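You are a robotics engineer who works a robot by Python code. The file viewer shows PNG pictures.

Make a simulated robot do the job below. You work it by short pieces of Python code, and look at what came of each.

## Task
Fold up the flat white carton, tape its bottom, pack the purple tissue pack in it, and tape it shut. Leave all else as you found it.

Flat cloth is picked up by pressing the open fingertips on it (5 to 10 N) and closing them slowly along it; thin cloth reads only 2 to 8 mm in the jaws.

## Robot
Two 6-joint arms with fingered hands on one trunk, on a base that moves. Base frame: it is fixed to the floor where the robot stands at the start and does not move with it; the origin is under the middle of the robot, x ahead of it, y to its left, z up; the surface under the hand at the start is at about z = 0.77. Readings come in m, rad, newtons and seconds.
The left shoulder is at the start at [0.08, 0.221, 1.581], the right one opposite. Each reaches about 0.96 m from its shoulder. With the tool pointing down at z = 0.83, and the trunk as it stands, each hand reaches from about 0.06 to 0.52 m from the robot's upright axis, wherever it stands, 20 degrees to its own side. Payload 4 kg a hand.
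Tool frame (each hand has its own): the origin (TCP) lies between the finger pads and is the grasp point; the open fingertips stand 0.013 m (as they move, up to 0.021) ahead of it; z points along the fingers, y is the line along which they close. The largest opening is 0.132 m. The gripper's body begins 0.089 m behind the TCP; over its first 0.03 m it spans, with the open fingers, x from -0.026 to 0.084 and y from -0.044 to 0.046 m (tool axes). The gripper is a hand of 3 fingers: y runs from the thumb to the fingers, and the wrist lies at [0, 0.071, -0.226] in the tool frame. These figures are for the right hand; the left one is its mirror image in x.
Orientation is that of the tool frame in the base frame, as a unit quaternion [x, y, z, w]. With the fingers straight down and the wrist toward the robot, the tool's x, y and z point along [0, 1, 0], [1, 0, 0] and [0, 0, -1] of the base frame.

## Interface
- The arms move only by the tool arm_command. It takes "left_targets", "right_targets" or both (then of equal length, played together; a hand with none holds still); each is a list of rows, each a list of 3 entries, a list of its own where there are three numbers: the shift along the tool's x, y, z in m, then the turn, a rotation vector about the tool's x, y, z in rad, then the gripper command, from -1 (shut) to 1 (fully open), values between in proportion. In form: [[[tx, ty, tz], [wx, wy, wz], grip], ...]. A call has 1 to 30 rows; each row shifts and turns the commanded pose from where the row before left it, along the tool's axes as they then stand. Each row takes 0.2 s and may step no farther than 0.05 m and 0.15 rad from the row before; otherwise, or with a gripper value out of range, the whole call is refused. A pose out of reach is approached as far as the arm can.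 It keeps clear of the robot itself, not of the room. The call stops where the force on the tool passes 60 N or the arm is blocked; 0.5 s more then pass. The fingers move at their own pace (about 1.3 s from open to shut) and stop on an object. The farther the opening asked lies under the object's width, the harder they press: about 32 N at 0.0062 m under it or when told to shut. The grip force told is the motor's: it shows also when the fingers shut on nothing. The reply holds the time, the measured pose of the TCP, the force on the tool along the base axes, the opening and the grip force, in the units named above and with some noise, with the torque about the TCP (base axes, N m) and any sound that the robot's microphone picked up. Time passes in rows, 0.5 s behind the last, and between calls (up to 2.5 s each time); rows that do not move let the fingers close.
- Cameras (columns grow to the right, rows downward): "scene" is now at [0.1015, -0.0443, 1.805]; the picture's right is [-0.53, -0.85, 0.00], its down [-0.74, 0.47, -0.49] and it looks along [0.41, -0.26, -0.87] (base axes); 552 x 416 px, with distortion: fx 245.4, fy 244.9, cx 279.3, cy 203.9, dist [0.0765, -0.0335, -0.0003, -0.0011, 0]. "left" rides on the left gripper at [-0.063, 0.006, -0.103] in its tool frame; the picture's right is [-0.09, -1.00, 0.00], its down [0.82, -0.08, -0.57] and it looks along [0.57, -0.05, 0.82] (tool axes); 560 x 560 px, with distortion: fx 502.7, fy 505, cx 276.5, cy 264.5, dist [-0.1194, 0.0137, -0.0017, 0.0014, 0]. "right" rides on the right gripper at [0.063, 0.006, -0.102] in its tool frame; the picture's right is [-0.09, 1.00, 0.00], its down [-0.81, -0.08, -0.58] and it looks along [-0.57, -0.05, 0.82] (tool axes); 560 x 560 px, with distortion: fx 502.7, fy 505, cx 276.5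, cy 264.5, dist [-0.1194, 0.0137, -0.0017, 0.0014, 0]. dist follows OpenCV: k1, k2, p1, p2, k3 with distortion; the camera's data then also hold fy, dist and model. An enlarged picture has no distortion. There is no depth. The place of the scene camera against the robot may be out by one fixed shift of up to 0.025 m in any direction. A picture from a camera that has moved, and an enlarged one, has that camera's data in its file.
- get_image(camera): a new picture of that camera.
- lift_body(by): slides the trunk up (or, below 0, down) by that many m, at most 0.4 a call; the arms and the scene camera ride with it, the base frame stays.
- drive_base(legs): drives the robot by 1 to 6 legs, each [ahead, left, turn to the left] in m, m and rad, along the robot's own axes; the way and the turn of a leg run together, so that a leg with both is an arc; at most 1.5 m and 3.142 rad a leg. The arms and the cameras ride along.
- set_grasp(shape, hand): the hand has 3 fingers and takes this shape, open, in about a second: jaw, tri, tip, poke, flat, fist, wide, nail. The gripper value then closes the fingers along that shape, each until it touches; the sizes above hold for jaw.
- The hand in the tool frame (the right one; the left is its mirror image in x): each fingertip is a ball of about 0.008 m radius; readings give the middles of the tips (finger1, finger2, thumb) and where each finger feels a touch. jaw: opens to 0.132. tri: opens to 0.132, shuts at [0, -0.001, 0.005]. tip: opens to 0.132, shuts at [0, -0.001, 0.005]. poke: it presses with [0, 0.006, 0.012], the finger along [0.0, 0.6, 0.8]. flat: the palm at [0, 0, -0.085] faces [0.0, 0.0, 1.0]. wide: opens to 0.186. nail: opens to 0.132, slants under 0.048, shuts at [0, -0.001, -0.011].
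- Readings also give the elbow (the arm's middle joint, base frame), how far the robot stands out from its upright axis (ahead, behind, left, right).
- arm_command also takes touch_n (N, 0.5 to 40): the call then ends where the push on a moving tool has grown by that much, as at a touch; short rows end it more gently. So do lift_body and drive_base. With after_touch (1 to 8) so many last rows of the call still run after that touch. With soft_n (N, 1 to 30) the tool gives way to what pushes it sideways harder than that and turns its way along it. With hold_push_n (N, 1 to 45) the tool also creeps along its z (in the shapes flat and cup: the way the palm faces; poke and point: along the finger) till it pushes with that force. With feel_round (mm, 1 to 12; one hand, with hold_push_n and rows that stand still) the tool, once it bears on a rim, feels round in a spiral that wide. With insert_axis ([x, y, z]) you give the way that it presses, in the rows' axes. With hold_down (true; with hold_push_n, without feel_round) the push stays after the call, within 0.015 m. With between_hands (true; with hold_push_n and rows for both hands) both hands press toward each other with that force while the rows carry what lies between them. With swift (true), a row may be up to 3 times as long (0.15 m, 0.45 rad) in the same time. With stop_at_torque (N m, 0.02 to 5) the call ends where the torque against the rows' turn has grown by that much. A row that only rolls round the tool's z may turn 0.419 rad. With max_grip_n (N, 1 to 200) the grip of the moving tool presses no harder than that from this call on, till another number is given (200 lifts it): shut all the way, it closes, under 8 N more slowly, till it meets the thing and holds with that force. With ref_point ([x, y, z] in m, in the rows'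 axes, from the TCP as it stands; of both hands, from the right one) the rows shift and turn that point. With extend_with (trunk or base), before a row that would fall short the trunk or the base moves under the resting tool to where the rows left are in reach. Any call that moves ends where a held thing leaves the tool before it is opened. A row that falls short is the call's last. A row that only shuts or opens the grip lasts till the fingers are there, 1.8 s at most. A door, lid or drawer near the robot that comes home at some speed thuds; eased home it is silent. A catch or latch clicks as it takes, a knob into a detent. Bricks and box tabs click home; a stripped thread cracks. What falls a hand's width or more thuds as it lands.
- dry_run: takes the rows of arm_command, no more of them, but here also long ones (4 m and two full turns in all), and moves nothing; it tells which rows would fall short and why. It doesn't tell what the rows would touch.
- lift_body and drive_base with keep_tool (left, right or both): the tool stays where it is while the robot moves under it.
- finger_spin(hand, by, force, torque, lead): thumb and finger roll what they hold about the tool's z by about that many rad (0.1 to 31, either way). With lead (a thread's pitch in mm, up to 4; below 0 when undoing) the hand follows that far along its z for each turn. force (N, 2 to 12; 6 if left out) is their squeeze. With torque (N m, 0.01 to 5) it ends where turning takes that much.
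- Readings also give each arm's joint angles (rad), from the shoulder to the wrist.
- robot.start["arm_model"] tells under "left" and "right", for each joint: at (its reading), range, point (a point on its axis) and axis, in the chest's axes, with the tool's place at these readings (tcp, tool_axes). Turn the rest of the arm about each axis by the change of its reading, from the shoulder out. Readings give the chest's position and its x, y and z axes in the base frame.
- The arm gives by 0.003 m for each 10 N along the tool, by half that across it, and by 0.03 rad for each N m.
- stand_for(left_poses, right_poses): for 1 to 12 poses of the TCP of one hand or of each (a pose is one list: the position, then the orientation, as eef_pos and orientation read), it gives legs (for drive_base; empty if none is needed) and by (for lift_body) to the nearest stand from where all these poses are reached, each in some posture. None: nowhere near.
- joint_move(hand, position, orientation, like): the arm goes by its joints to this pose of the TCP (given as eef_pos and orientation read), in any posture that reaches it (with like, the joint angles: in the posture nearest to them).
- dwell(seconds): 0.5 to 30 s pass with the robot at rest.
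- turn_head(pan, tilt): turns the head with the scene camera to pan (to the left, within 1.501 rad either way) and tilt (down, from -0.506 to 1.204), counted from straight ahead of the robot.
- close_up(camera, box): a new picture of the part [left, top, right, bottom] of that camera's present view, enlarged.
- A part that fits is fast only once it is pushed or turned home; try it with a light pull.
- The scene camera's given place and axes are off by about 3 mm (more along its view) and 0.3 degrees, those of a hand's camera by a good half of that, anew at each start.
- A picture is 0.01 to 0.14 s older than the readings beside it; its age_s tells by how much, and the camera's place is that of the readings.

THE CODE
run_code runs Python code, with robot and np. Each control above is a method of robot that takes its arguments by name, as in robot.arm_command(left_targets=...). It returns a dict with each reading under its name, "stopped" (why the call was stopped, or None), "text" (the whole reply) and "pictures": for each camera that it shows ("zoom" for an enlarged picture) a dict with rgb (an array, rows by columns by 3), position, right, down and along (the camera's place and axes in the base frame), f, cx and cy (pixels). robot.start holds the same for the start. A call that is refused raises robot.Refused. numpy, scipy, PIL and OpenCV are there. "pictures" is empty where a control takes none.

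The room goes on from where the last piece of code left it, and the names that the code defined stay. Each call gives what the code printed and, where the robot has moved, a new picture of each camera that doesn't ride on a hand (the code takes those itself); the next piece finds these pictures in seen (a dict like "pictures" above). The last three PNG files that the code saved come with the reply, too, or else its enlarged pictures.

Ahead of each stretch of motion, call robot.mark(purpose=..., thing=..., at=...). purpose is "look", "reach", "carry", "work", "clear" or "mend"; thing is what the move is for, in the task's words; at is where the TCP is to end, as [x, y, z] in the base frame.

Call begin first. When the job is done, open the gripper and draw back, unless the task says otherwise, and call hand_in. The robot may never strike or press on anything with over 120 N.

Request:
begin()

```text
The code runs in /workdir/runs/start0.
clock: 0.0
left_eef_pos: [0.5661, -0.0316, 0.998]
left_orientation: [0.708, 0.707, -0.001, -0.001]
left_contact_force: [-0.4, 0.7, 0.4]
left_moment: [0.04, -0.01, 0.0]
left_gripper_width: 0.1318
left_finger_force: 0.1
left_shape: jaw
left_fingertips: [[-0.0121, 0.0743, 0.0046], [0.0123, 0.0744, 0.0053], [-0.0004, -0.0748, 0.0036]]
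left_joint angles: [-0.426, 0.738, 0.0, 0.639, 0.298, -2.009, 0.464]
left_elbow: [0.3323, 0.1042, 1.3282]
right_eef_pos: [0.4149, -0.4931, 0.9246]
right_orientation: [0.707, 0.707, 0.001, -0.001]
right_contact_force: [0.4, 1.0, -0.1]
right_moment: [-0.02, 0.03, 0.03]
right_gripper_width: 0.1318
right_finger_force: 0.0
right_shape: jaw
right_fingertips: [[0.0124, 0.0748, 0.0045], [-0.0123, 0.073, 0.0043], [0.0002, -0.0749, 0.0041]]
right_joint angles: [0.59, 0.314, 0.0, 1.124, -0.407, -2.011, -0.654]
right_elbow: [0.2069, -0.3054, 1.2347]
trunk travel left (down, up): [-0.834, 0.006]
robot x, y, heading: [-0.0002, 0.0002, 0.002]
stands out: [0.702, 0.29, 0.313, 0.548]
chest position: [0.0056, -0.0031, 1.5805]
chest axes: [[1.0, 0.0, -0.0029], [0.0, 1.0, 0.0014], [0.0029, -0.0014, 1.0]]
head pan, tilt: [-0.562, 1.056]
at 0 s; pictures: scene
```

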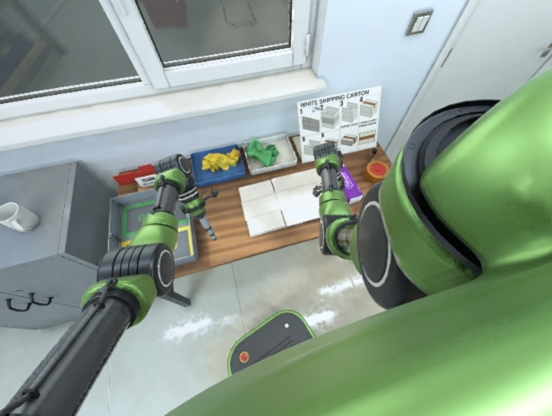

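```python
import numpy as np, cv2, json
from PIL import Image
print(robot.start.keys())
print(robot.start['arm_model'])
print(robot.start['text'])
p=robot.start['pictures']['scene']
print({k:v for k,v in p.items() if k!='rgb'})
r=robot.close_up(camera='scene',box=[290,80,400,165])
print(r['text'])
r2=robot.close_up(camera='scene',box=[220,130,400,260])
r3=robot.close_up(camera='scene',box=[90,130,270,280])
```

```text
dict_keys(['stopped', 'text', 'clock', 'left_eef_pos', 'left_orientation', 'left_contact_force', 'left_moment', 'left_gripper_width', 'left_finger_force', 'left_shape', 'left_fingertips', 'left_joint angles', 'left_elbow', 'right_eef_pos', 'right_orientation', 'right_contact_force', 'right_moment', 'right_gripper_width', 'right_finger_force', 'right_shape', 'right_fingertips', 'right_joint angles', 'right_elbow', 'trunk travel left (down, up)', 'robot x, y, heading', 'stands out', 'chest position', 'chest axes', 'head pan, tilt', 'pictures', 'arm_model'])
{'left': {'at': [-0.42673, 0.73758, 0.0, 0.63809, 0.29775, -2.00887, 0.46461], 'range': [[-1.8675, 1.8675], [-1.15192, 2.16421], [0.0, 0.0], [0.03491, 2.56563], [-2.86234, 2.86234], [-2.00713, 2.00713], [-3.00197, 3.00197]], 'point': [[0.0752, 0.2232, 0.1037], [0.0755, 0.223, 0.0], [0.1446, 0.1916, -0.083], [0.3313, 0.1067, -0.2511], [0.4225, 0.0652, -0.3092], [0.6304, -0.0293, -0.3536], [0.5856, -0.0294, -0.4074]], 'axis': [[-0.0029, 0.0014, 1.0], [-0.4139, -0.9103, 0.0001], [0.0, 0.0, 0.0], [-0.4139, -0.9103, 0.0001], [-0.8936, 0.4063, 0.1907], [-0.3447, -0.8934, 0.2881], [0.6394, 0.0012, 0.7689]], 'slides': [False, False, False, False, False, False, False], 'tcp': [0.5607, -0.0297, -0.5795], 'tool_axes': [[0.0003, 1.0, -0.0018], [1.0, -0.0002, 0.0044], [0.0044, -0.0018, -1.0]]}, 'right': {'at': [0.58992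, 0.31329, 0.0, 1.12382, -0.40579, -2.01079, -0.6552], 'range': [[-1.8675, 1.8675], [-1.15192, 2.16421], [0.0, 0.0], [0.03491, 2.56563], [-2.86234, 2.86234], [-2.00713, 2.00713], [-3.00197, 3.00197]], 'point': [[0.0752, -0.2185, 0.1043], [0.0755, -0.2186, 0.0007], [0.1046, -0.2381, -0.1063], [0.2025, -0.3035, -0.3439], [0.2886, -0.3611, -0.3958], [0.4802, -0.4894, -0.426], [0.4355, -0.4895, -0.4798]], 'axis': [[0.0029, -0.0014, -1.0], [-0.5563, -0.831, -0.0004], [0.0, 0.0, 0.0], [-0.5563, -0.831, -0.0004], [0.8239, -0.5515, -0.1301], [-0.4686, -0.7922, 0.391], [-0.6393, -0.0014, -0.7689]], 'slides': [False, False, False, False, False, False, False], 'tcp': [0.4105, -0.4898, -0.6519], 'tool_axes': [[0.0, 1.0, -0.0019], [1.0, 0.0, 0.0045], [0.0045, -0.0019, -1.0]]}}
clock: 0.0
left_eef_pos: [0.5661, -0.0316, 0.998]
left_orientation: [0.708, 0.707, -0.001, -0.001]
left_contact_force: [-0.4, 0.7, 0.4]
left_moment: [0.04, -0.01, 0.0]
left_gripper_width: 0.1318
left_finger_force: 0.1
left_shape: jaw
left_fingertips: [[-0.0121, 0.0743, 0.0046], [0.0123, 0.0744, 0.0053], [-0.0004, -0.0748, 0.0036]]
left_joint angles: [-0.426, 0.738, 0.0, 0.639, 0.298, -2.009, 0.464]
left_elbow: [0.3323, 0.1042, 1.3282]
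right_eef_pos: [0.4149, -0.4931, 0.9246]
right_orientation: [0.707, 0.707, 0.001, -0.001]
right_contact_force: [0.4, 1.0, -0.1]
right_moment: [-0.02, 0.03, 0.03]
right_gripper_width: 0.1318
right_finger_force: 0.0
right_shape: jaw
right_fingertips: [[0.0124, 0.0748, 0.0045], [-0.0123, 0.073, 0.0043], [0.0002, -0.0749, 0.0041]]
right_joint angles: [0.59, 0.314, 0.0, 1.124, -0.407, -2.011, -0.654]
right_elbow: [0.2069, -0.3054, 1.2347]
trunk travel left (down, up): [-0.834, 0.006]
robot x, y, heading: [-0.0002, 0.0002, 0.002]
stands out: [0.702, 0.29, 0.313, 0.548]
chest position: [0.0056, -0.0031, 1.5805]
chest axes: [[1.0, 0.0, -0.0029], [0.0, 1.0, 0.0014], [0.0029, -0.0014, 1.0]]
head pan, tilt: [-0.562, 1.056]
{'position': array([ 0.1015, -0.0443,  1.805 ]), 'right': array([-5.335e-01, -8.458e-01,  3.000e-04]), 'down': array([-0.7374,  0.465 , -0.4899]), 'along': array([ 0.4142, -0.2616, -0.8718]), 'f': 245.4, 'cx': 279.3, 'cy': 203.9, 'fy': 244.9, 'dist': array([ 0.0765, -0.0335, -0.0003, -0.0011,  0.    ]), 'model': 'radial', 'age_s': 0.033}
4.98 times; it has an f, cx and cy of its own
at 0 s; pictures: 002_zoom.png, 003_zoom.png, 004_zoom.png
```

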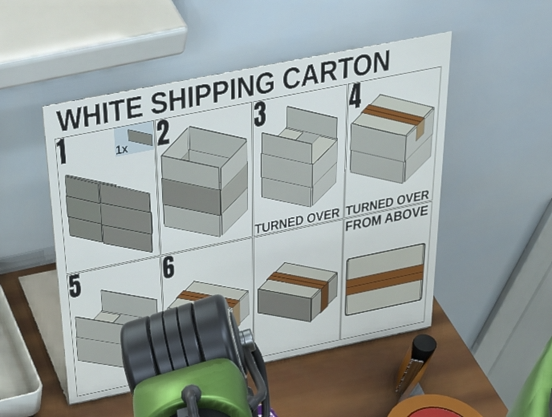

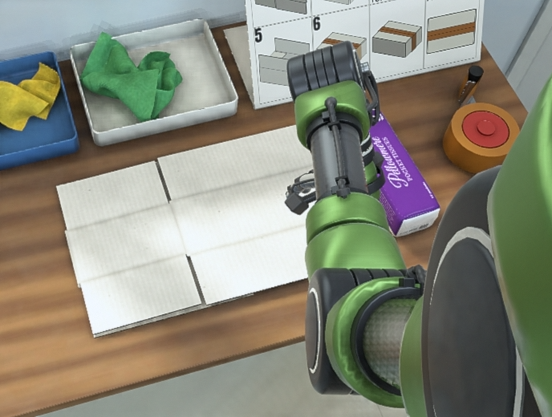

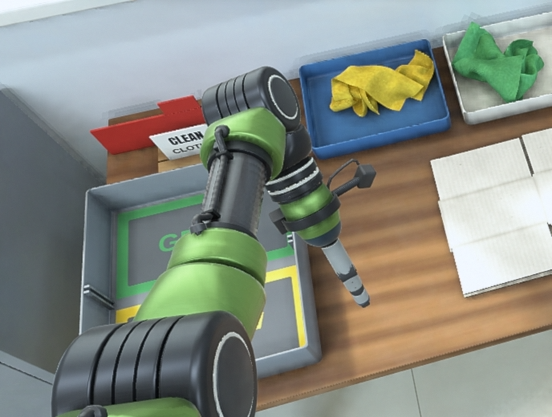

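```python
def save(img,name): Image.fromarray(np.asarray(img).astype(np.uint8)).save(name)
L=robot.get_image(camera='left'); R=robot.get_image(camera='right')
pl=L['pictures']['left']; pr=R['pictures']['right']
print({k:v for k,v in pl.items() if k!='rgb'})
print({k:v for k,v in pr.items() if k!='rgb'})
save(pl['rgb'],'l.png'); save(pr['rgb'],'r.png')
z=robot.close_up(camera='scene',box=[350,140,410,195]); save(z['pictures']['zoom']['rgb'],'z.png')
```

```text
{'position': array([ 0.5713, -0.096 ,  1.1003]), 'right': array([-9.956e-01, -9.330e-02,  1.000e-04]), 'down': array([-0.0762,  0.8133,  0.5768]), 'along': array([-0.0539,  0.5743, -0.8169]), 'f': 502.7, 'cx': 276.5, 'cy': 264.5, 'fy': 505.0, 'dist': array([-0.1194,  0.0137, -0.0017,  0.0014,  0.    ]), 'model': 'radial', 'age_s': 0.019}
{'position': array([ 0.4227, -0.4295,  1.0272]), 'right': array([ 0.9956, -0.0933, -0.0015]), 'down': array([-0.0755, -0.8145,  0.5753]), 'along': array([-0.0549, -0.5727, -0.8179]), 'f': 502.7, 'cx': 276.5, 'cy': 264.5, 'fy': 505.0, 'dist': array([-0.1194,  0.0137, -0.0017,  0.0014,  0.    ]), 'model': 'radial', 'age_s': 0.034}
at 0 s; pictures: l.png, r.png, z.png
```

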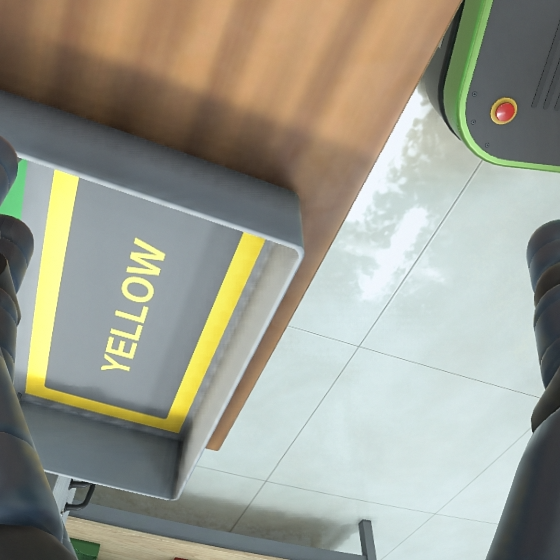

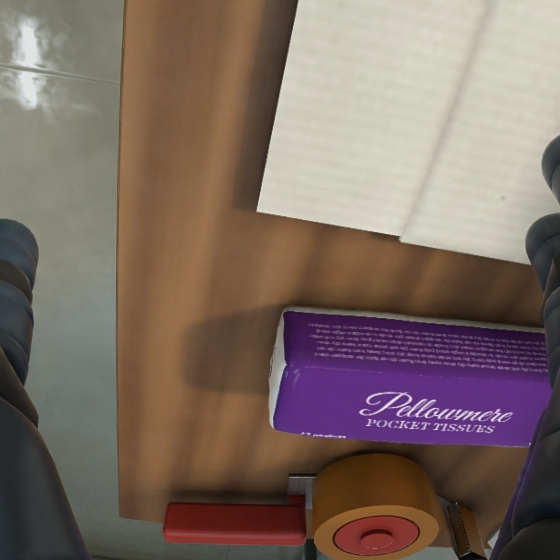

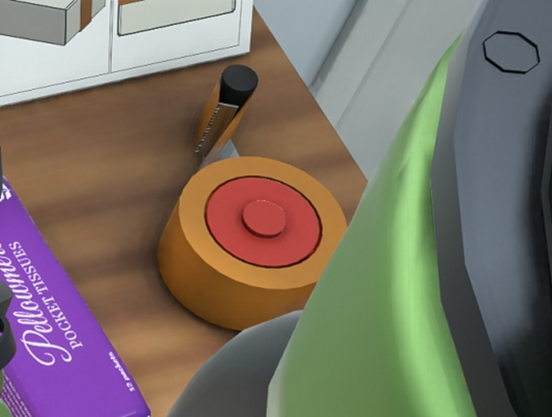

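```python
z1=robot.close_up(camera='right',box=[400,440,520,560]); 
z2=robot.close_up(camera='right',box=[150,380,520,560]); 
z3=robot.close_up(camera='scene',box=[325,90,390,155]); 
print(z1['text'],z2['text'],z3['text'])
```

```text
4.01 times; it has an f, cx and cy of its own 1.41 times; it has an f, cx and cy of its own 6.52 times; it has an f, cx and cy of its own
at 0 s; pictures: 008_zoom.png, 009_zoom.png, 010_zoom.png
```

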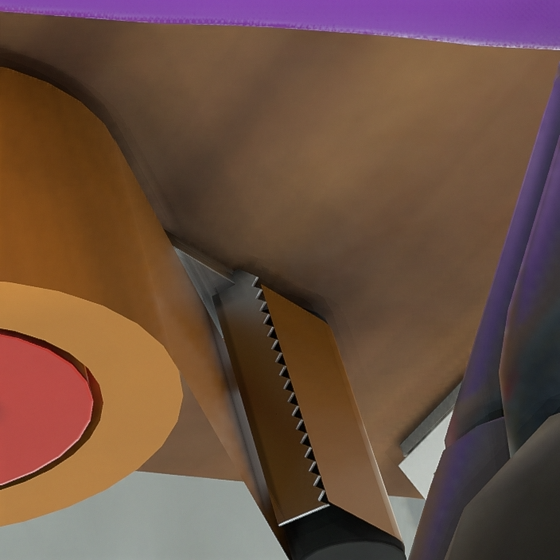

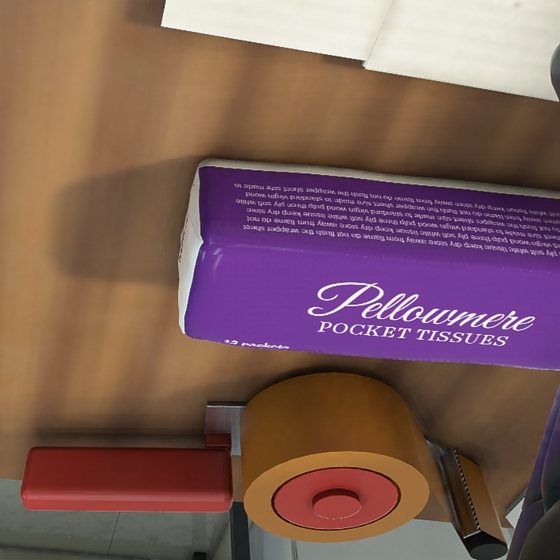

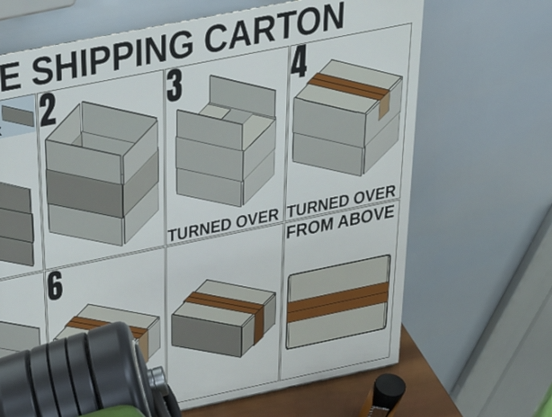

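```python
from scipy.spatial.transform import Rotation as Rot
np.set_printoptions(precision=4,suppress=True,linewidth=150)
def Kd(p):
    K=np.array([[p['f'],0,p['cx']],[0,p.get('fy',p['f']),p['cy']],[0,0,1.]])
    d=np.array(p['dist'],float) if 'dist' in p and p['dist'] is not None else np.zeros(5)
    return K,d
def Rc(p): return np.stack([p['right'],p['down'],p['along']],1)
def ray(p,uv):
    K,d=Kd(p); x=cv2.undistortPoints(np.array(uv,float).reshape(-1,1,2),K,d).reshape(-1,2)
    v=np.c_[x,np.ones(len(x))]@Rc(p).T
    return v/np.linalg.norm(v,axis=1,keepdims=True)
def onz(p,uv,z):
    v=ray(p,uv); o=np.array(p['position']); t=(z-o[2])/v[:,2]
    return o+v*t[:,None]
def proj(p,X):
    K,d=Kd(p); X=np.array(X,float).reshape(-1,3); Y=(X-np.array(p['position']))@Rc(p)
    uv,_=cv2.projectPoints(Y.reshape(-1,1,3),np.zeros(3),np.zeros(3),K,d); uv=uv.reshape(-1,2)
    uv[Y[:,2]<=0.005]=-9999
    r=np.linalg.norm(Y[:,:2],axis=1)/np.maximum(Y[:,2],1e-6); uv[r>1.6]=-9999
    return uv
def tri(obs):
    A=np.zeros((3,3)); b=np.zeros(3); rs=[]
    for p,uv in obs:
        v=ray(p,[uv])[0]; o=np.array(p['position']); M=np.eye(3)-np.outer(v,v); A+=M; b+=M@o; rs.append((M,o))
    X=np.linalg.solve(A,b)
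    return X,[float(np.linalg.norm(M@(X-o))) for M,o in rs]
def ortho(p,z,x0,x1,y0,y1,res=0.001,grid=0.05):
    xs=np.arange(x1,x0,-res); ys=np.arange(y1,y0,-res)
    X,Y=np.meshgrid(xs,ys,indexing='ij'); P=np.stack([X,Y,np.full_like(X,z)],-1).reshape(-1,3)
    uv=proj(p,P).reshape(len(xs),len(ys),2).astype(np.float32)
    im=cv2.remap(np.asarray(p['rgb']).astype(np.uint8),uv[...,0],uv[...,1],cv2.INTER_CUBIC).copy()
    if grid:
        for x in np.arange(np.ceil(x0/grid)*grid,x1,grid):
            r=int(round((x1-x)/res)); im[r:r+1,::4]=(0,255,255); cv2.putText(im,'%.2f'%x,(2,r-2),0,0.35,(255,255,0),1)
        for y in np.arange(np.ceil(y0/grid)*grid,y1,grid):
            c=int(round((y1-y)/res)); im[::4,c:c+1]=(0,255,255); cv2.putText(im,'%.2f'%y,(c+2,10),0,0.35,(255,255,0),1)
    return im
ps=robot.get_image(camera='scene')['pictures']['scene']
save(ortho(ps,0.77,0.1,0.95,-0.95,0.35,0.0013),'o.png')
save(ortho(pr,0.77,0.1,0.75,-0.95,-0.35,0.001),'o2.png')
```

```text
at 0 s; pictures: o.png, o2.png
```

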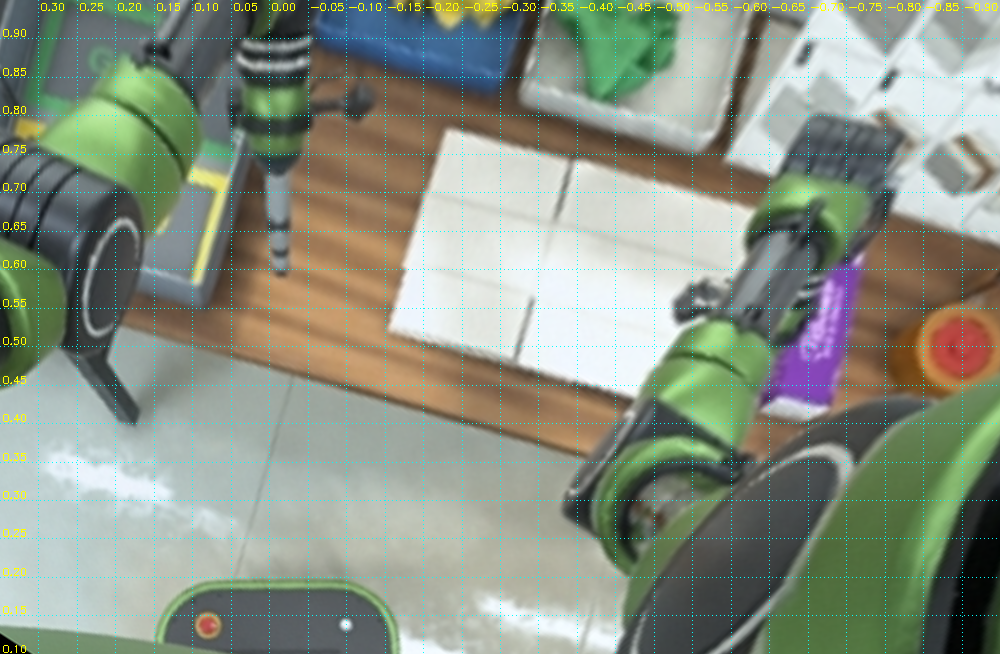

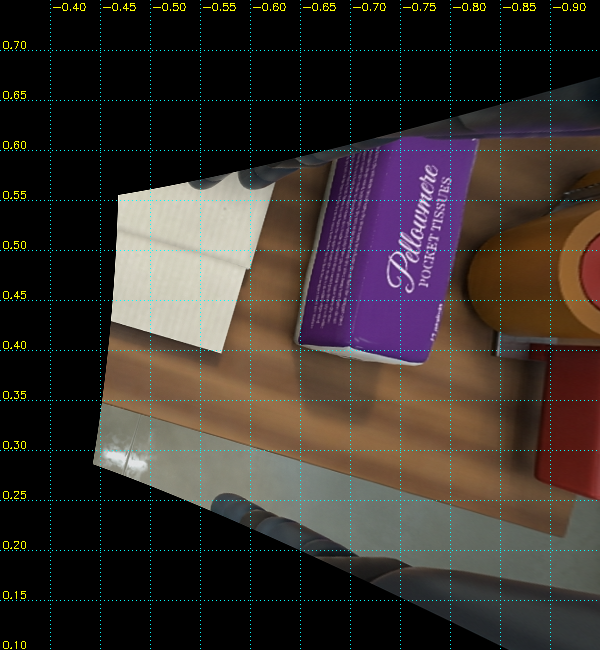

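```python
zs=robot.close_up(camera='scene',box=[232,165,324,245])['pictures']['zoom']
print({k:v for k,v in zs.items() if k!='rgb'})
save(cv2.resize(zs['rgb'],None,fx=2,fy=2,interpolation=cv2.INTER_CUBIC),'a.png')
zr=robot.close_up(camera='right',box=[230,120,430,320])['pictures']['zoom']
save(zr['rgb'],'b.png')
e=onz(pr,[[124,5],[118,515]],0.77); print(e, np.degrees(np.arctan2(e[0,0]-e[1,0],e[0,1]-e[1,1])))
AM=robot.start['arm_model']
def fk_chest(side,q,full=False):
    m=AM[side]; R=np.eye(3); t=np.zeros(3); pts=[]; axs=[]
    for i in range(7):
        a=np.array(m['axis'][i]); p=np.array(m['point'][i])
        pts.append(R@p+t); axs.append(R@a)
        if i==2: continue
        Ri=Rot.from_rotvec(a/np.linalg.norm(a)*(q[i]-m['at'][i])).as_matrix()
        t=t+R@(p-Ri@p); R=R@Ri
    P=R@np.array(m['tcp'])+t; Rt=R@np.array(m['tool_axes']).T
    return (P,Rt,np.array(pts),np.array(axs)) if full else (P,Rt)
for s in ('left','right'):
    P,Rt,pts,axs=fk_chest(s,[0,0,0,0,0,0,0],True); print(s,P,'\n',Rt,'\n',pts,'\n',axs)
```

```text
{'position': array([ 0.1015, -0.0443,  1.805 ]), 'right': array([-0.5335, -0.8458,  0.0003]), 'down': array([-0.7374,  0.465 , -0.4899]), 'along': array([ 0.4142, -0.2616, -0.8718]), 'f': 1280.8, 'cx': 282.5, 'cy': 202.8, 'age_s': 0.033}
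[[ 0.3472 -0.4537  0.77  ]
 [ 0.2122 -0.9093  0.77  ]] 16.507669686079478
left [ 0.169   0.2217 -0.935 ] 
 [[ 0.0001  0.7642  0.645 ]
 [ 1.      0.0009 -0.001 ]
 [-0.0013  0.645  -0.7642]] 
 [[ 0.0752  0.2232  0.1037]
 [ 0.0755  0.223   0.    ]
 [ 0.0758  0.2229 -0.1125]
 [ 0.1145  0.2225 -0.3748]
 [ 0.0769  0.2223 -0.4844]
 [ 0.0776  0.222  -0.717 ]
 [ 0.0777  0.2219 -0.787 ]] 
 [[-0.0029  0.0014  1.    ]
 [-0.     -1.      0.0014]
 [ 0.      0.      0.    ]
 [-0.     -1.      0.0014]
 [-0.0029  0.0014  1.    ]
 [ 0.     -1.      0.0014]
 [-0.0029  0.0013  1.    ]]
right [ 0.169  -0.22   -0.9343] 
 [[ 0.      0.7642  0.645 ]
 [ 1.      0.001  -0.0013]
 [-0.0016  0.645  -0.7642]] 
 [[ 0.0752 -0.2185  0.1043]
 [ 0.0755 -0.2186  0.0007]
 [ 0.0758 -0.2188 -0.1119]
 [ 0.1145 -0.2192 -0.3742]
 [ 0.0768 -0.2193 -0.4838]
 [ 0.0775 -0.2197 -0.7163]
 [ 0.0778 -0.2198 -0.7863]] 
 [[ 0.0029 -0.0014 -1.    ]
 [ 0.     -1.      0.0014]
 [ 0.      0.      0.    ]
 [ 0.     -1.      0.0014]
 [ 0.0029 -0.0015 -0.9999]
 [-0.     -1.      0.0015]
 [ 0.0029 -0.0016 -1.    ]]
at 0 s; pictures: a.png, b.png
```

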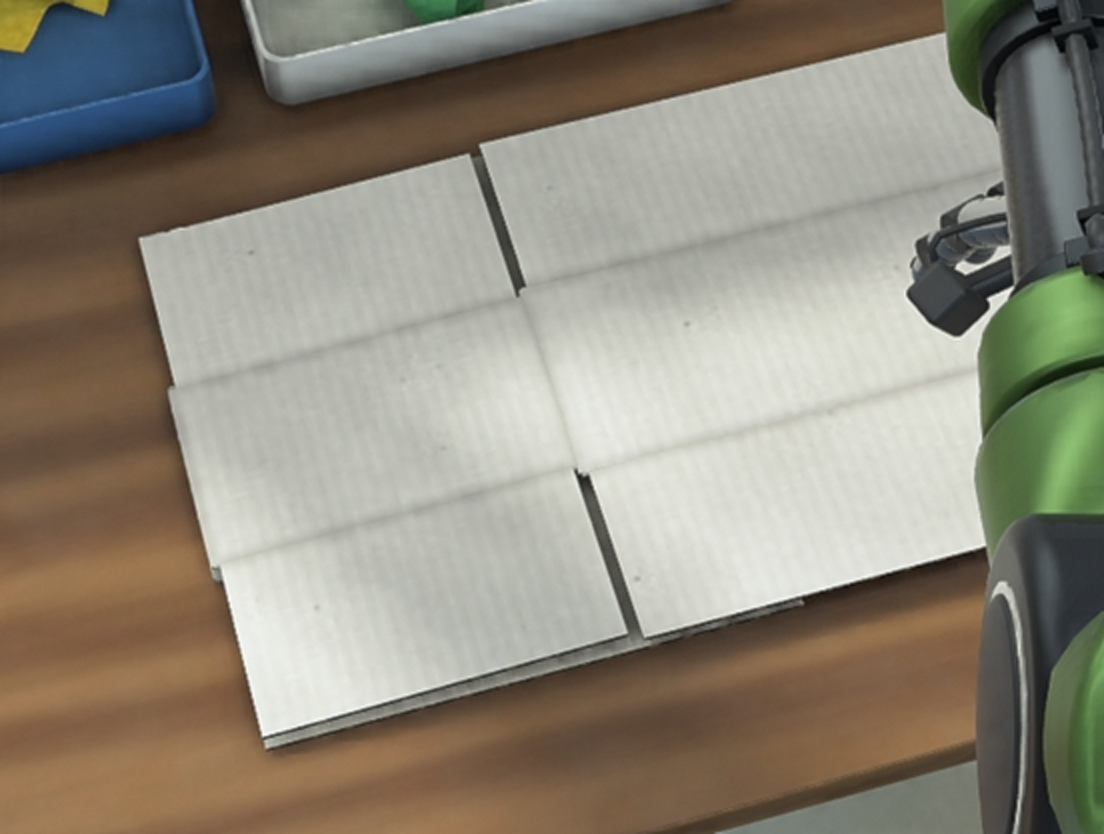

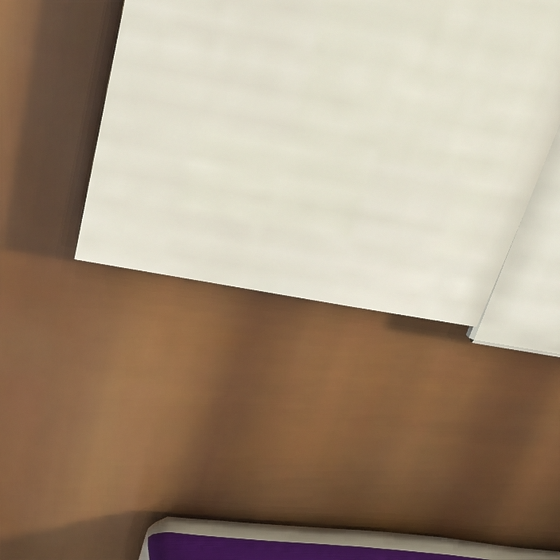

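```python
TH=np.radians(-16.3)
RT=Rot.from_euler('z',TH).as_matrix()
def T2B(p): return np.array(p,float)@RT.T
def B2T(p): return np.array(p,float)@RT
def camT(p):
    q=dict(p)
    for k in ('position','right','down','along'): q[k]=B2T(p[k])
    return q
ST={'last':robot.start}
def upd(r):
    if 'left_eef_pos' in r: ST['last']=r
    return r
def pose(side,r=None):
    r=r or ST['last']
    return B2T(r[side+'_eef_pos']), RT.T@Rot.from_quat(r[side+'_orientation']).as_matrix()
def chest(r=None):
    r=r or ST['last']
    return B2T(r['chest position']), RT.T@np.array(r['chest axes']).T
def mkR(z,y):
    z=np.array(z,float); z/=np.linalg.norm(z); y=np.array(y,float); y=y-z*(y@z); y/=np.linalg.norm(y)
    return np.stack([np.cross(y,z),y,z],1)
def rot(ax,deg): 
    ax=np.array(ax,float); return Rot.from_rotvec(ax/np.linalg.norm(ax)*np.radians(deg)).as_matrix()
IDX=[0,1,3,4,5,6]
def _rod(a,t):
    K=np.array([[0,-a[2],a[1]],[a[2],0,-a[0]],[-a[1],a[0],0]]); return np.eye(3)+np.sin(t)*K+(1-np.cos(t))*K@K
_M={s:dict(a=[np.array(a)/max(np.linalg.norm(a),1e-9) for a in AM[s]['axis']],p=np.array(AM[s]['point']),at=np.array(AM[s]['at']),rg=np.array(AM[s]['range']),tcp=np.array(AM[s]['tcp']),Rt=Rot.from_matrix(np.array(AM[s]['tool_axes']).T).as_matrix()) for s in AM}
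def fk(side,q):
    m=_M[side]; R=np.eye(3); t=np.zeros(3); pts=np.zeros((7,3)); axs=np.zeros((7,3))
    for i in range(7):
        pts[i]=R@m['p'][i]+t; axs[i]=R@m['a'][i]
        if i==2: continue
        Ri=_rod(m['a'][i],q[i]-m['at'][i]); t=t+R@(m['p'][i]-Ri@m['p'][i]); R=R@Ri
    return R@m['tcp']+t,R@m['Rt'],pts,axs
def ik1(side,P,R,q0,it=60,lim=True):
    q=np.array(q0,float); rg=_M[side]['rg']
    for k in range(it):
        p,r,pts,axs=fk(side,q); e=np.r_[P-p,0.3*Rot.from_matrix(R@r.T).as_rotvec()]
        if np.linalg.norm(e)<2e-4: break
        J=np.r_[np.cross(axs[IDX],p-pts[IDX]).T,0.3*axs[IDX].T]
        dq=J.T@np.linalg.solve(J@J.T+1e-4*np.eye(6),e); m=np.abs(dq).max()
        if m>0.4: dq*=0.4/m
        q[IDX]+=dq
        if lim: q=np.clip(q,rg[:,0],rg[:,1])
    return q,np.linalg.norm(e)
def margin(side,q):
    rg=_M[side]['rg']; return float(np.min(np.minimum(q-rg[:,0],rg[:,1]-q)[IDX]))
_rng=np.random.default_rng(0)
def ikall(side,P,R,ch=None,n=14):
    c,Cr=ch or chest(); Pc=Cr.T@(np.array(P)-c); Rc_=Cr.T@R; out=[]
    for k in range(n):
        q0=np.array([_rng.uniform(-.6,.6),_rng.uniform(0,1),0,_rng.uniform(.6,1.8),_rng.uniform(-2.5,2.5),_rng.uniform(-1.8,1.8),_rng.uniform(-2.8,2.8)])
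        q,e=ik1(side,Pc,Rc_,q0)
        if e<1e-3 and not any(np.abs(q-o).max()<0.05 for o in out): out.append(q)
    return out
def ikpath(side,poses,q0,ch=None,lim=True):
    c,Cr=ch or chest(); q=np.array(q0,float); Q=[];E=[]
    for P,R in poses:
        q,e=ik1(side,Cr.T@(np.array(P)-c),Cr.T@R,q,lim=lim); Q.append(q.copy()); E.append(e)
    return np.array(Q),np.array(E)
def chest_at(u,v,z=1.5805,h=0): return np.array([u+0.0056,v-0.003,z]),rot([0,0,1],h)@np.array(robot.start['chest axes']).T
zsT=camT(zs); prT=camT(pr); psT=camT(ps)
pts=np.array([[139,238],[169,389],[213,572],[266,748],[470,154],[520,292],[580,470],[627,634],[803,602]])/2
for uv,zz in zip(pts,[.776,.776,.774,.772,.79,.79,.79,.79,.772]): print(uv*2,onz(zsT,[uv],zz)[0])
print(onz(prT,[[124,5],[118,515]],0.77))
zrT=camT(zr); print(onz(zrT,[[75,259],[473,342],[124,0]],0.79))
print(pose('left'),pose('right'),chest())
```

```text
[139. 238.] [ 0.8101 -0.0025  0.776 ]
[169. 389.] [0.7245 0.0005 0.776 ]
[213. 572.] [0.6281 0.0006 0.774 ]
[266. 748.] [ 0.5408 -0.0037  0.772 ]
[470. 154.] [ 0.8042 -0.1652  0.79  ]
[520. 292.] [ 0.7223 -0.1675  0.79  ]
[580. 470.] [ 0.6245 -0.1684  0.79  ]
[627. 634.] [ 0.5418 -0.1657  0.79  ]
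[803. 602.] [ 0.5429 -0.2478  0.772 ]
[[ 0.4606 -0.3381  0.77  ]
 [ 0.4588 -0.8132  0.77  ]]
[[ 0.5406 -0.4254  0.79  ]
 [ 0.6231 -0.4289  0.79  ]
 [ 0.5403 -0.3733  0.79  ]]
(array([0.5522, 0.1286, 0.998 ]), array([[-0.2793,  0.9602, -0.0027],
       [ 0.9602,  0.2793, -0.0008],
       [-0.    , -0.0028, -1.    ]])) (array([ 0.5366, -0.3568,  0.9246]), array([[-0.2807,  0.9598, -0.0008],
       [ 0.9598,  0.2807,  0.0027],
       [ 0.0028,  0.    , -1.    ]])) (array([ 0.0062, -0.0014,  1.5805]), array([[ 0.9598, -0.2807,  0.0032],
       [ 0.2807,  0.9598, -0.0005],
       [-0.0029,  0.0014,  1.    ]]))
at 0 s; pictures: none, as the robot has not moved
```

```python
def ortho_T(p,z,u0,u1,v0,v1,res=0.001,grid=0.05): return ortho(camT(p),z,u0,u1,v0,v1,res,grid)
save(ortho_T(ps,0.77,0.3,1.35,-0.95,0.75,0.0016,0.1),'o.png')
U=np.array([1.,0,0]);V=np.array([0,1.,0]);Z=np.array([0,0,1.])
def sd(a): return np.sin(np.radians(a))
def cd(a): return np.cos(np.radians(a))
K={
 'Lstop y-u':('left',[.675,.01,.785],mkR([0,-sd(35),-cd(35)],-U)),
 'Lstop y+u':('left',[.675,.01,.785],mkR([0,-sd(45),-cd(45)],U)),
 'Lstop yup':('left',[.675,.01,.785],mkR([0,-sd(50),-cd(50)],Z)),
 'Rpush0':('right',[.675,-.445,.785],mkR(-Z,V)),
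 'Rpush1':('right',[.675,-.2,.93],mkR([0,sd(20),-cd(20)],V)),
 'Lpress up':('left',[.675,.01,.86],mkR(-V,Z)),
 'Rpress up':('right',[.675,-.27,.86],mkR(V,Z)),
 'Lpress -u':('left',[.65,.01,.91],mkR(-V,-U)),
 'Rpress -u':('right',[.65,-.27,.91],mkR(V,-U)),
 'Lpress +u':('left',[.65,.01,.84],mkR(-V,U+Z)),
 'Rpress +u':('right',[.65,-.27,.84],mkR(V,U+Z)),
}
for u0,zc in [(0.15,1.58),(0.15,1.45),(0.15,1.35),(0.22,1.45),(0.22,1.35)]:
    print('stand',u0,zc)
    for k,(s,P,R) in K.items():
        sol=ikall(s,P,R,chest_at(u0,-0.15,zc),n=8)
        print('  ',k,[(np.round(q[IDX],1).tolist(),round(margin(s,q),2)) for q in sol])
```

```text
stand 0.15 1.58
   Lstop y-u [([0.2, 0.4, 0.4, -1.6, 0.6, -1.2], 0.34), ([0.2, 0.4, 0.4, 1.5, -0.6, 1.9], 0.34)]
   Lstop y+u []
   Lstop yup []
   Rpush0 [([0.0, 0.6, 0.2, -0.9, -1.0, -1.0], 0.18)]
   Rpush1 [([-0.3, 0.3, 1.2, -0.3, -1.6, -1.2], 0.38), ([-0.3, 0.3, 1.2, 2.8, 1.6, 1.9], 0.05)]
   Lpress up []
   Rpress up []
   Lpress -u []
   Rpress -u []
   Lpress +u []
   Rpress +u []
stand 0.15 1.45
   Lstop y-u [([0.2, 0.0, 1.3, 0.8, -0.8, 2.8], 0.22), ([0.2, 0.0, 1.3, -2.3, 0.8, -0.4], 0.55)]
   Lstop y+u []
   Lstop yup [([0.2, 0.2, 1.1, 0.2, -1.4, -1.8], 0.62)]
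   Rpush0 [([0.0, 0.2, 1.3, 2.4, 1.5, 1.6], 0.42)]
   Rpush1 [([-0.3, 0.3, 1.6, -0.4, -2.0, -1.3], 0.03), ([-0.3, 0.3, 1.6, 2.8, 2.0, 1.8], 0.03)]
   Lpress up [([0.4, 0.4, 0.7, 0.8, -1.5, -2.2], 0.5), ([0.4, 0.4, 0.7, -2.3, 1.5, 1.0], 0.5)]
   Rpress up [([0.3, 0.4, 0.8, 0.8, -1.5, -2.1], 0.53), ([0.3, 0.4, 0.8, -2.3, 1.5, 1.1], 0.53)]
   Lpress -u [([0.4, 0.1, 1.0, 1.7, -1.3, 2.7], 0.29), ([0.4, 0.1, 1.0, -1.5, 1.3, -0.4], 0.67)]
   Rpress -u [([0.3, 0.1, 1.1, -1.4, 1.2, -0.4], 0.76), ([0.3, 0.1, 1.1, 1.7, -1.2, 2.7], 0.29)]
   Lpress +u []
   Rpress +u []
stand 0.15 1.35
   Lstop y-u []
   Lstop y+u []
   Lstop yup [([0.2, 0.2, 1.5, 0.2, -1.7, -1.7], 0.31)]
   Rpush0 [([0.0, 0.2, 1.6, -0.7, -1.7, -1.7], 0.3), ([0.0, 0.2, 1.6, 2.4, 1.7, 1.5], 0.3)]
   Rpush1 []
   Lpress up [([0.4, 0.3, 1.2, 0.8, -1.8, -1.9], 0.23)]
   Rpress up [([0.3, 0.2, 1.3, 0.8, -1.7, -1.8], 0.28), ([0.3, 0.2, 1.3, -2.3, 1.7, 1.3], 0.28)]
   Lpress -u [([0.4, 0.0, 1.5, -1.5, 1.3, -0.1], 0.69)]
   Rpress -u [([0.3, -0.0, 1.5, -1.5, 1.2, -0.1], 0.79)]
   Lpress +u []
   Rpress +u []
stand 0.22 1.45
   Lstop y-u [([0.2, -0.1, 1.5, -2.3, 0.9, -0.4], 0.56), ([0.2, -0.1, 1.5, 0.8, -0.9, 2.8], 0.25)]
   Lstop y+u []
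   Lstop yup [([0.2, 0.0, 1.4, 0.2, -1.4, -1.8], 0.56)]
   Rpush0 [([0.0, -0.0, 1.5, -0.7, -1.5, -1.5], 0.5), ([0.0, -0.0, 1.5, 2.4, 1.5, 1.6], 0.42)]
   Rpush1 []
   Lpress up [([0.4, 0.2, 1.0, -2.4, 1.6, 1.0], 0.37), ([0.4, 0.2, 1.0, 0.8, -1.6, -2.1], 0.37)]
   Rpress up [([0.3, 0.1, 1.1, 0.8, -1.6, -2.0], 0.43), ([0.3, 0.1, 1.1, -2.3, 1.6, 1.1], 0.43)]
   Lpress -u [([0.5, -0.0, 1.2, -1.5, 1.4, -0.4], 0.59), ([0.5, -0.0, 1.2, 1.6, -1.4, 2.8], 0.25)]
   Rpress -u [([0.4, -0.1, 1.3, -1.5, 1.3, -0.4], 0.69)]
   Lpress +u [([0.4, 0.4, 0.6, -2.5, 1.9, 1.5], 0.1), ([0.4, 0.4, 0.6, 0.6, -1.9, -1.7], 0.1)]
   Rpress +u [([0.3, 0.3, 0.7, 0.7, -1.9, -1.6], 0.11)]
stand 0.22 1.35
   Lstop y-u [([0.2, -0.2, 1.9, 0.7, -1.1, 3.0], 0.0), ([0.2, -0.2, 1.9, -2.4, 1.1, -0.1], 0.42)]
   Lstop y+u []
   Lstop yup [([0.2, -0.0, 1.7, 0.2, -1.7, -1.7], 0.27)]
   Rpush0 [([0.0, -0.0, 1.8, -0.7, -1.7, -1.7], 0.28), ([0.0, -0.0, 1.8, 2.4, 1.7, 1.4], 0.28)]
   Rpush1 []
   Lpress up [([0.4, 0.1, 1.5, -2.3, 1.9, 1.3], 0.14), ([0.4, 0.1, 1.5, 0.8, -1.9, -1.9], 0.14)]
   Rpress up [([0.3, 0.0, 1.5, 0.8, -1.8, -1.8], 0.21), ([0.3, 0.0, 1.5, -2.3, 1.8, 1.3], 0.21)]
   Lpress -u [([0.5, -0.1, 1.6, -1.6, 1.4, -0.1], 0.6)]
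   Rpress -u [([0.4, -0.2, 1.7, -1.5, 1.3, -0.1], 0.71)]
   Lpress +u []
   Rpress +u []
at 0 s; pictures: o.png
```

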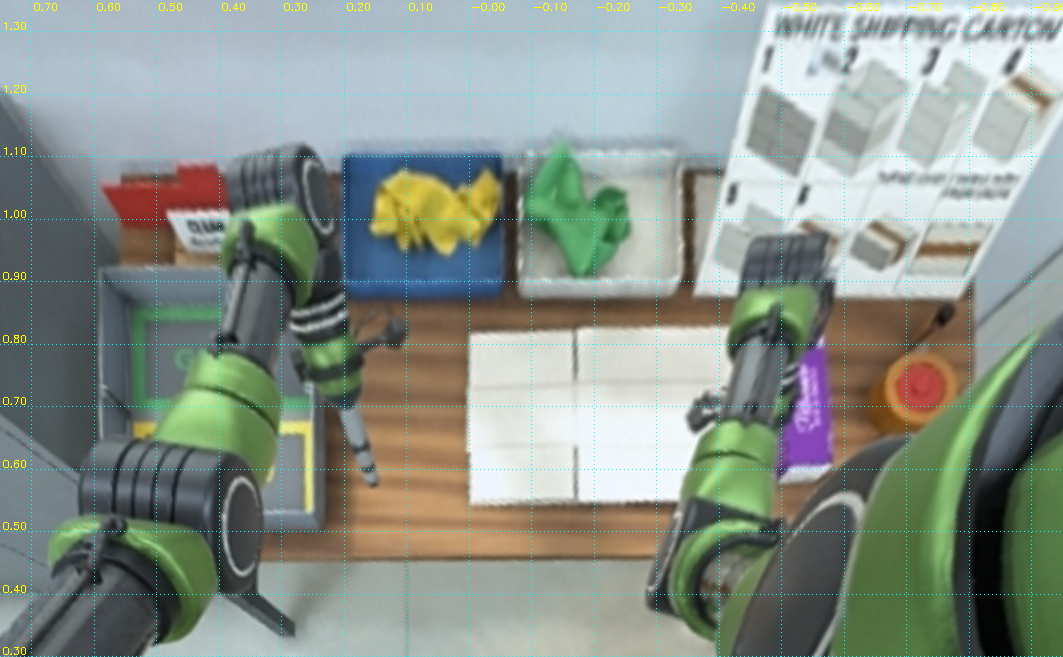

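```python
def base_pose(r=None):
    r=r or ST['last']; x,y,h=r['robot x, y, heading']; p=B2T([x,y,0]); return p[0],p[1],h-TH
def leg_to(u,v,h=0.):
    u0,v0,h0=base_pose(); d=np.array([u-u0,v-v0]); c,s=np.cos(h0),np.sin(h0); d=np.array([c*d[0]+s*d[1],-s*d[0]+c*d[1]]); t=h-h0
    if abs(t)>1e-3:
        Vm=np.array([[np.sin(t)/t,-(1-np.cos(t))/t],[(1-np.cos(t))/t,np.sin(t)/t]]); d=np.linalg.solve(Vm,d)
    return [float(d[0]),float(d[1]),float(t)]
def rep(r=None):
    r=r or ST['last']
    print('t=%.1f stopped:'%r['clock'],r['stopped'],'| base',np.round(base_pose(r),3),'chest z %.3f'%r['chest position'][2])
    for s in ('left','right'):
        P,R=pose(s,r)
        print(' ',s,P,'z',np.round(R[:,2],2),'y',np.round(R[:,1],2),'F',np.round(B2T(r[s+'_contact_force']),1),'M',np.round(B2T(r[s+'_moment']),2),'w',r[s+'_gripper_width'],'g',r[s+'_finger_force'],'q',np.round(np.array(r[s+'_joint angles'])[IDX],2))
    extra=[l for l in r['text'].split('\n') if l.split(':')[0] not in r or any(k in l for k in ('sound','touch','mean'))]
    if extra: print('  ',extra)
def mark(purpose,thing,at): robot.mark(purpose=purpose,thing=thing,at=[float(x) for x in T2B(at)])
mark('reach','flat white carton',[0.615,-0.643,0.925])
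r=upd(robot.drive_base(legs=[leg_to(0.2,-0.15,0)])); rep()
R1=camT(robot.get_image(camera='right')['pictures']['right']); save(R1['rgb'],'r.png')
L1=camT(robot.get_image(camera='left')['pictures']['left']); save(L1['rgb'],'l.png')
```

```text
t=2.8 stopped: None | base [ 0.2   -0.15  -0.003] chest z 1.581
  left [ 0.7677 -0.1848  0.9982] z [-0.  0. -1.] y [ 1. -0. -0.] F [-0.7 -0.6 -0.4] M [0.01 0.02 0.02] w 0.1318 g 0.0 q [-0.43  0.74  0.63  0.3  -2.    0.46]
  right [ 0.6167 -0.6436  0.9255] z [-0.  0. -1.] y [ 1. -0. -0.] F [ 0.3  0.1 -0.4] M [-0.02  0.04  0.01] w 0.1318 g 0.0 q [ 0.59  0.32  1.12 -0.4  -2.01 -0.65]
at 3 s; pictures: scene, r.png, l.png
```

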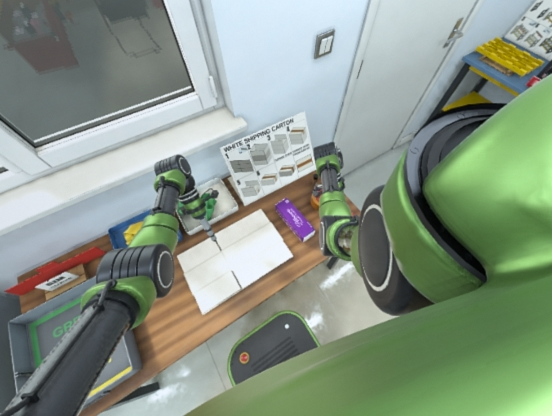

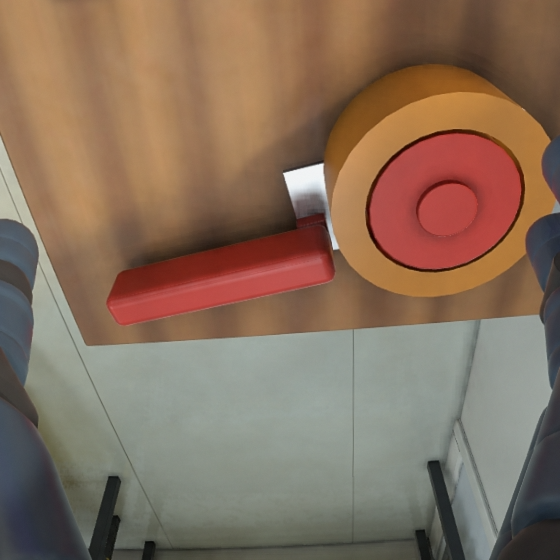

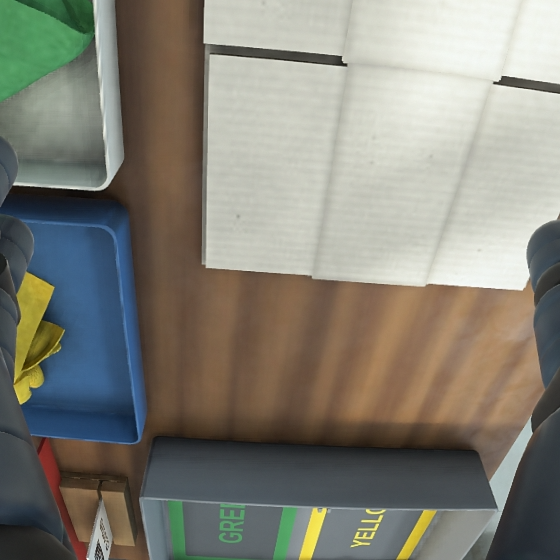

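```python
def zoom(cam,box,name=None,scale=1):
    z=camT(robot.close_up(camera=cam,box=[int(b) for b in box])['pictures']['zoom'])
    if name: save(cv2.resize(z['rgb'],None,fx=scale,fy=scale,interpolation=cv2.INTER_CUBIC),name)
    return z
def grab(cam,name=None,scale=1):
    p=camT(robot.get_image(camera=cam)['pictures'][cam])
    if name: save(cv2.resize(p['rgb'],None,fx=scale,fy=scale,interpolation=cv2.INTER_CUBIC),name)
    return p
S1=grab('scene')
Zc=zoom('scene',[215,110,325,208],'a.png',2)
Zb=zoom('scene',[170,195,325,320],'b.png',2)
Zt=zoom('scene',[265,185,335,250],'c.png',2)
```

```text
at 3 s; pictures: a.png, b.png, c.png
```

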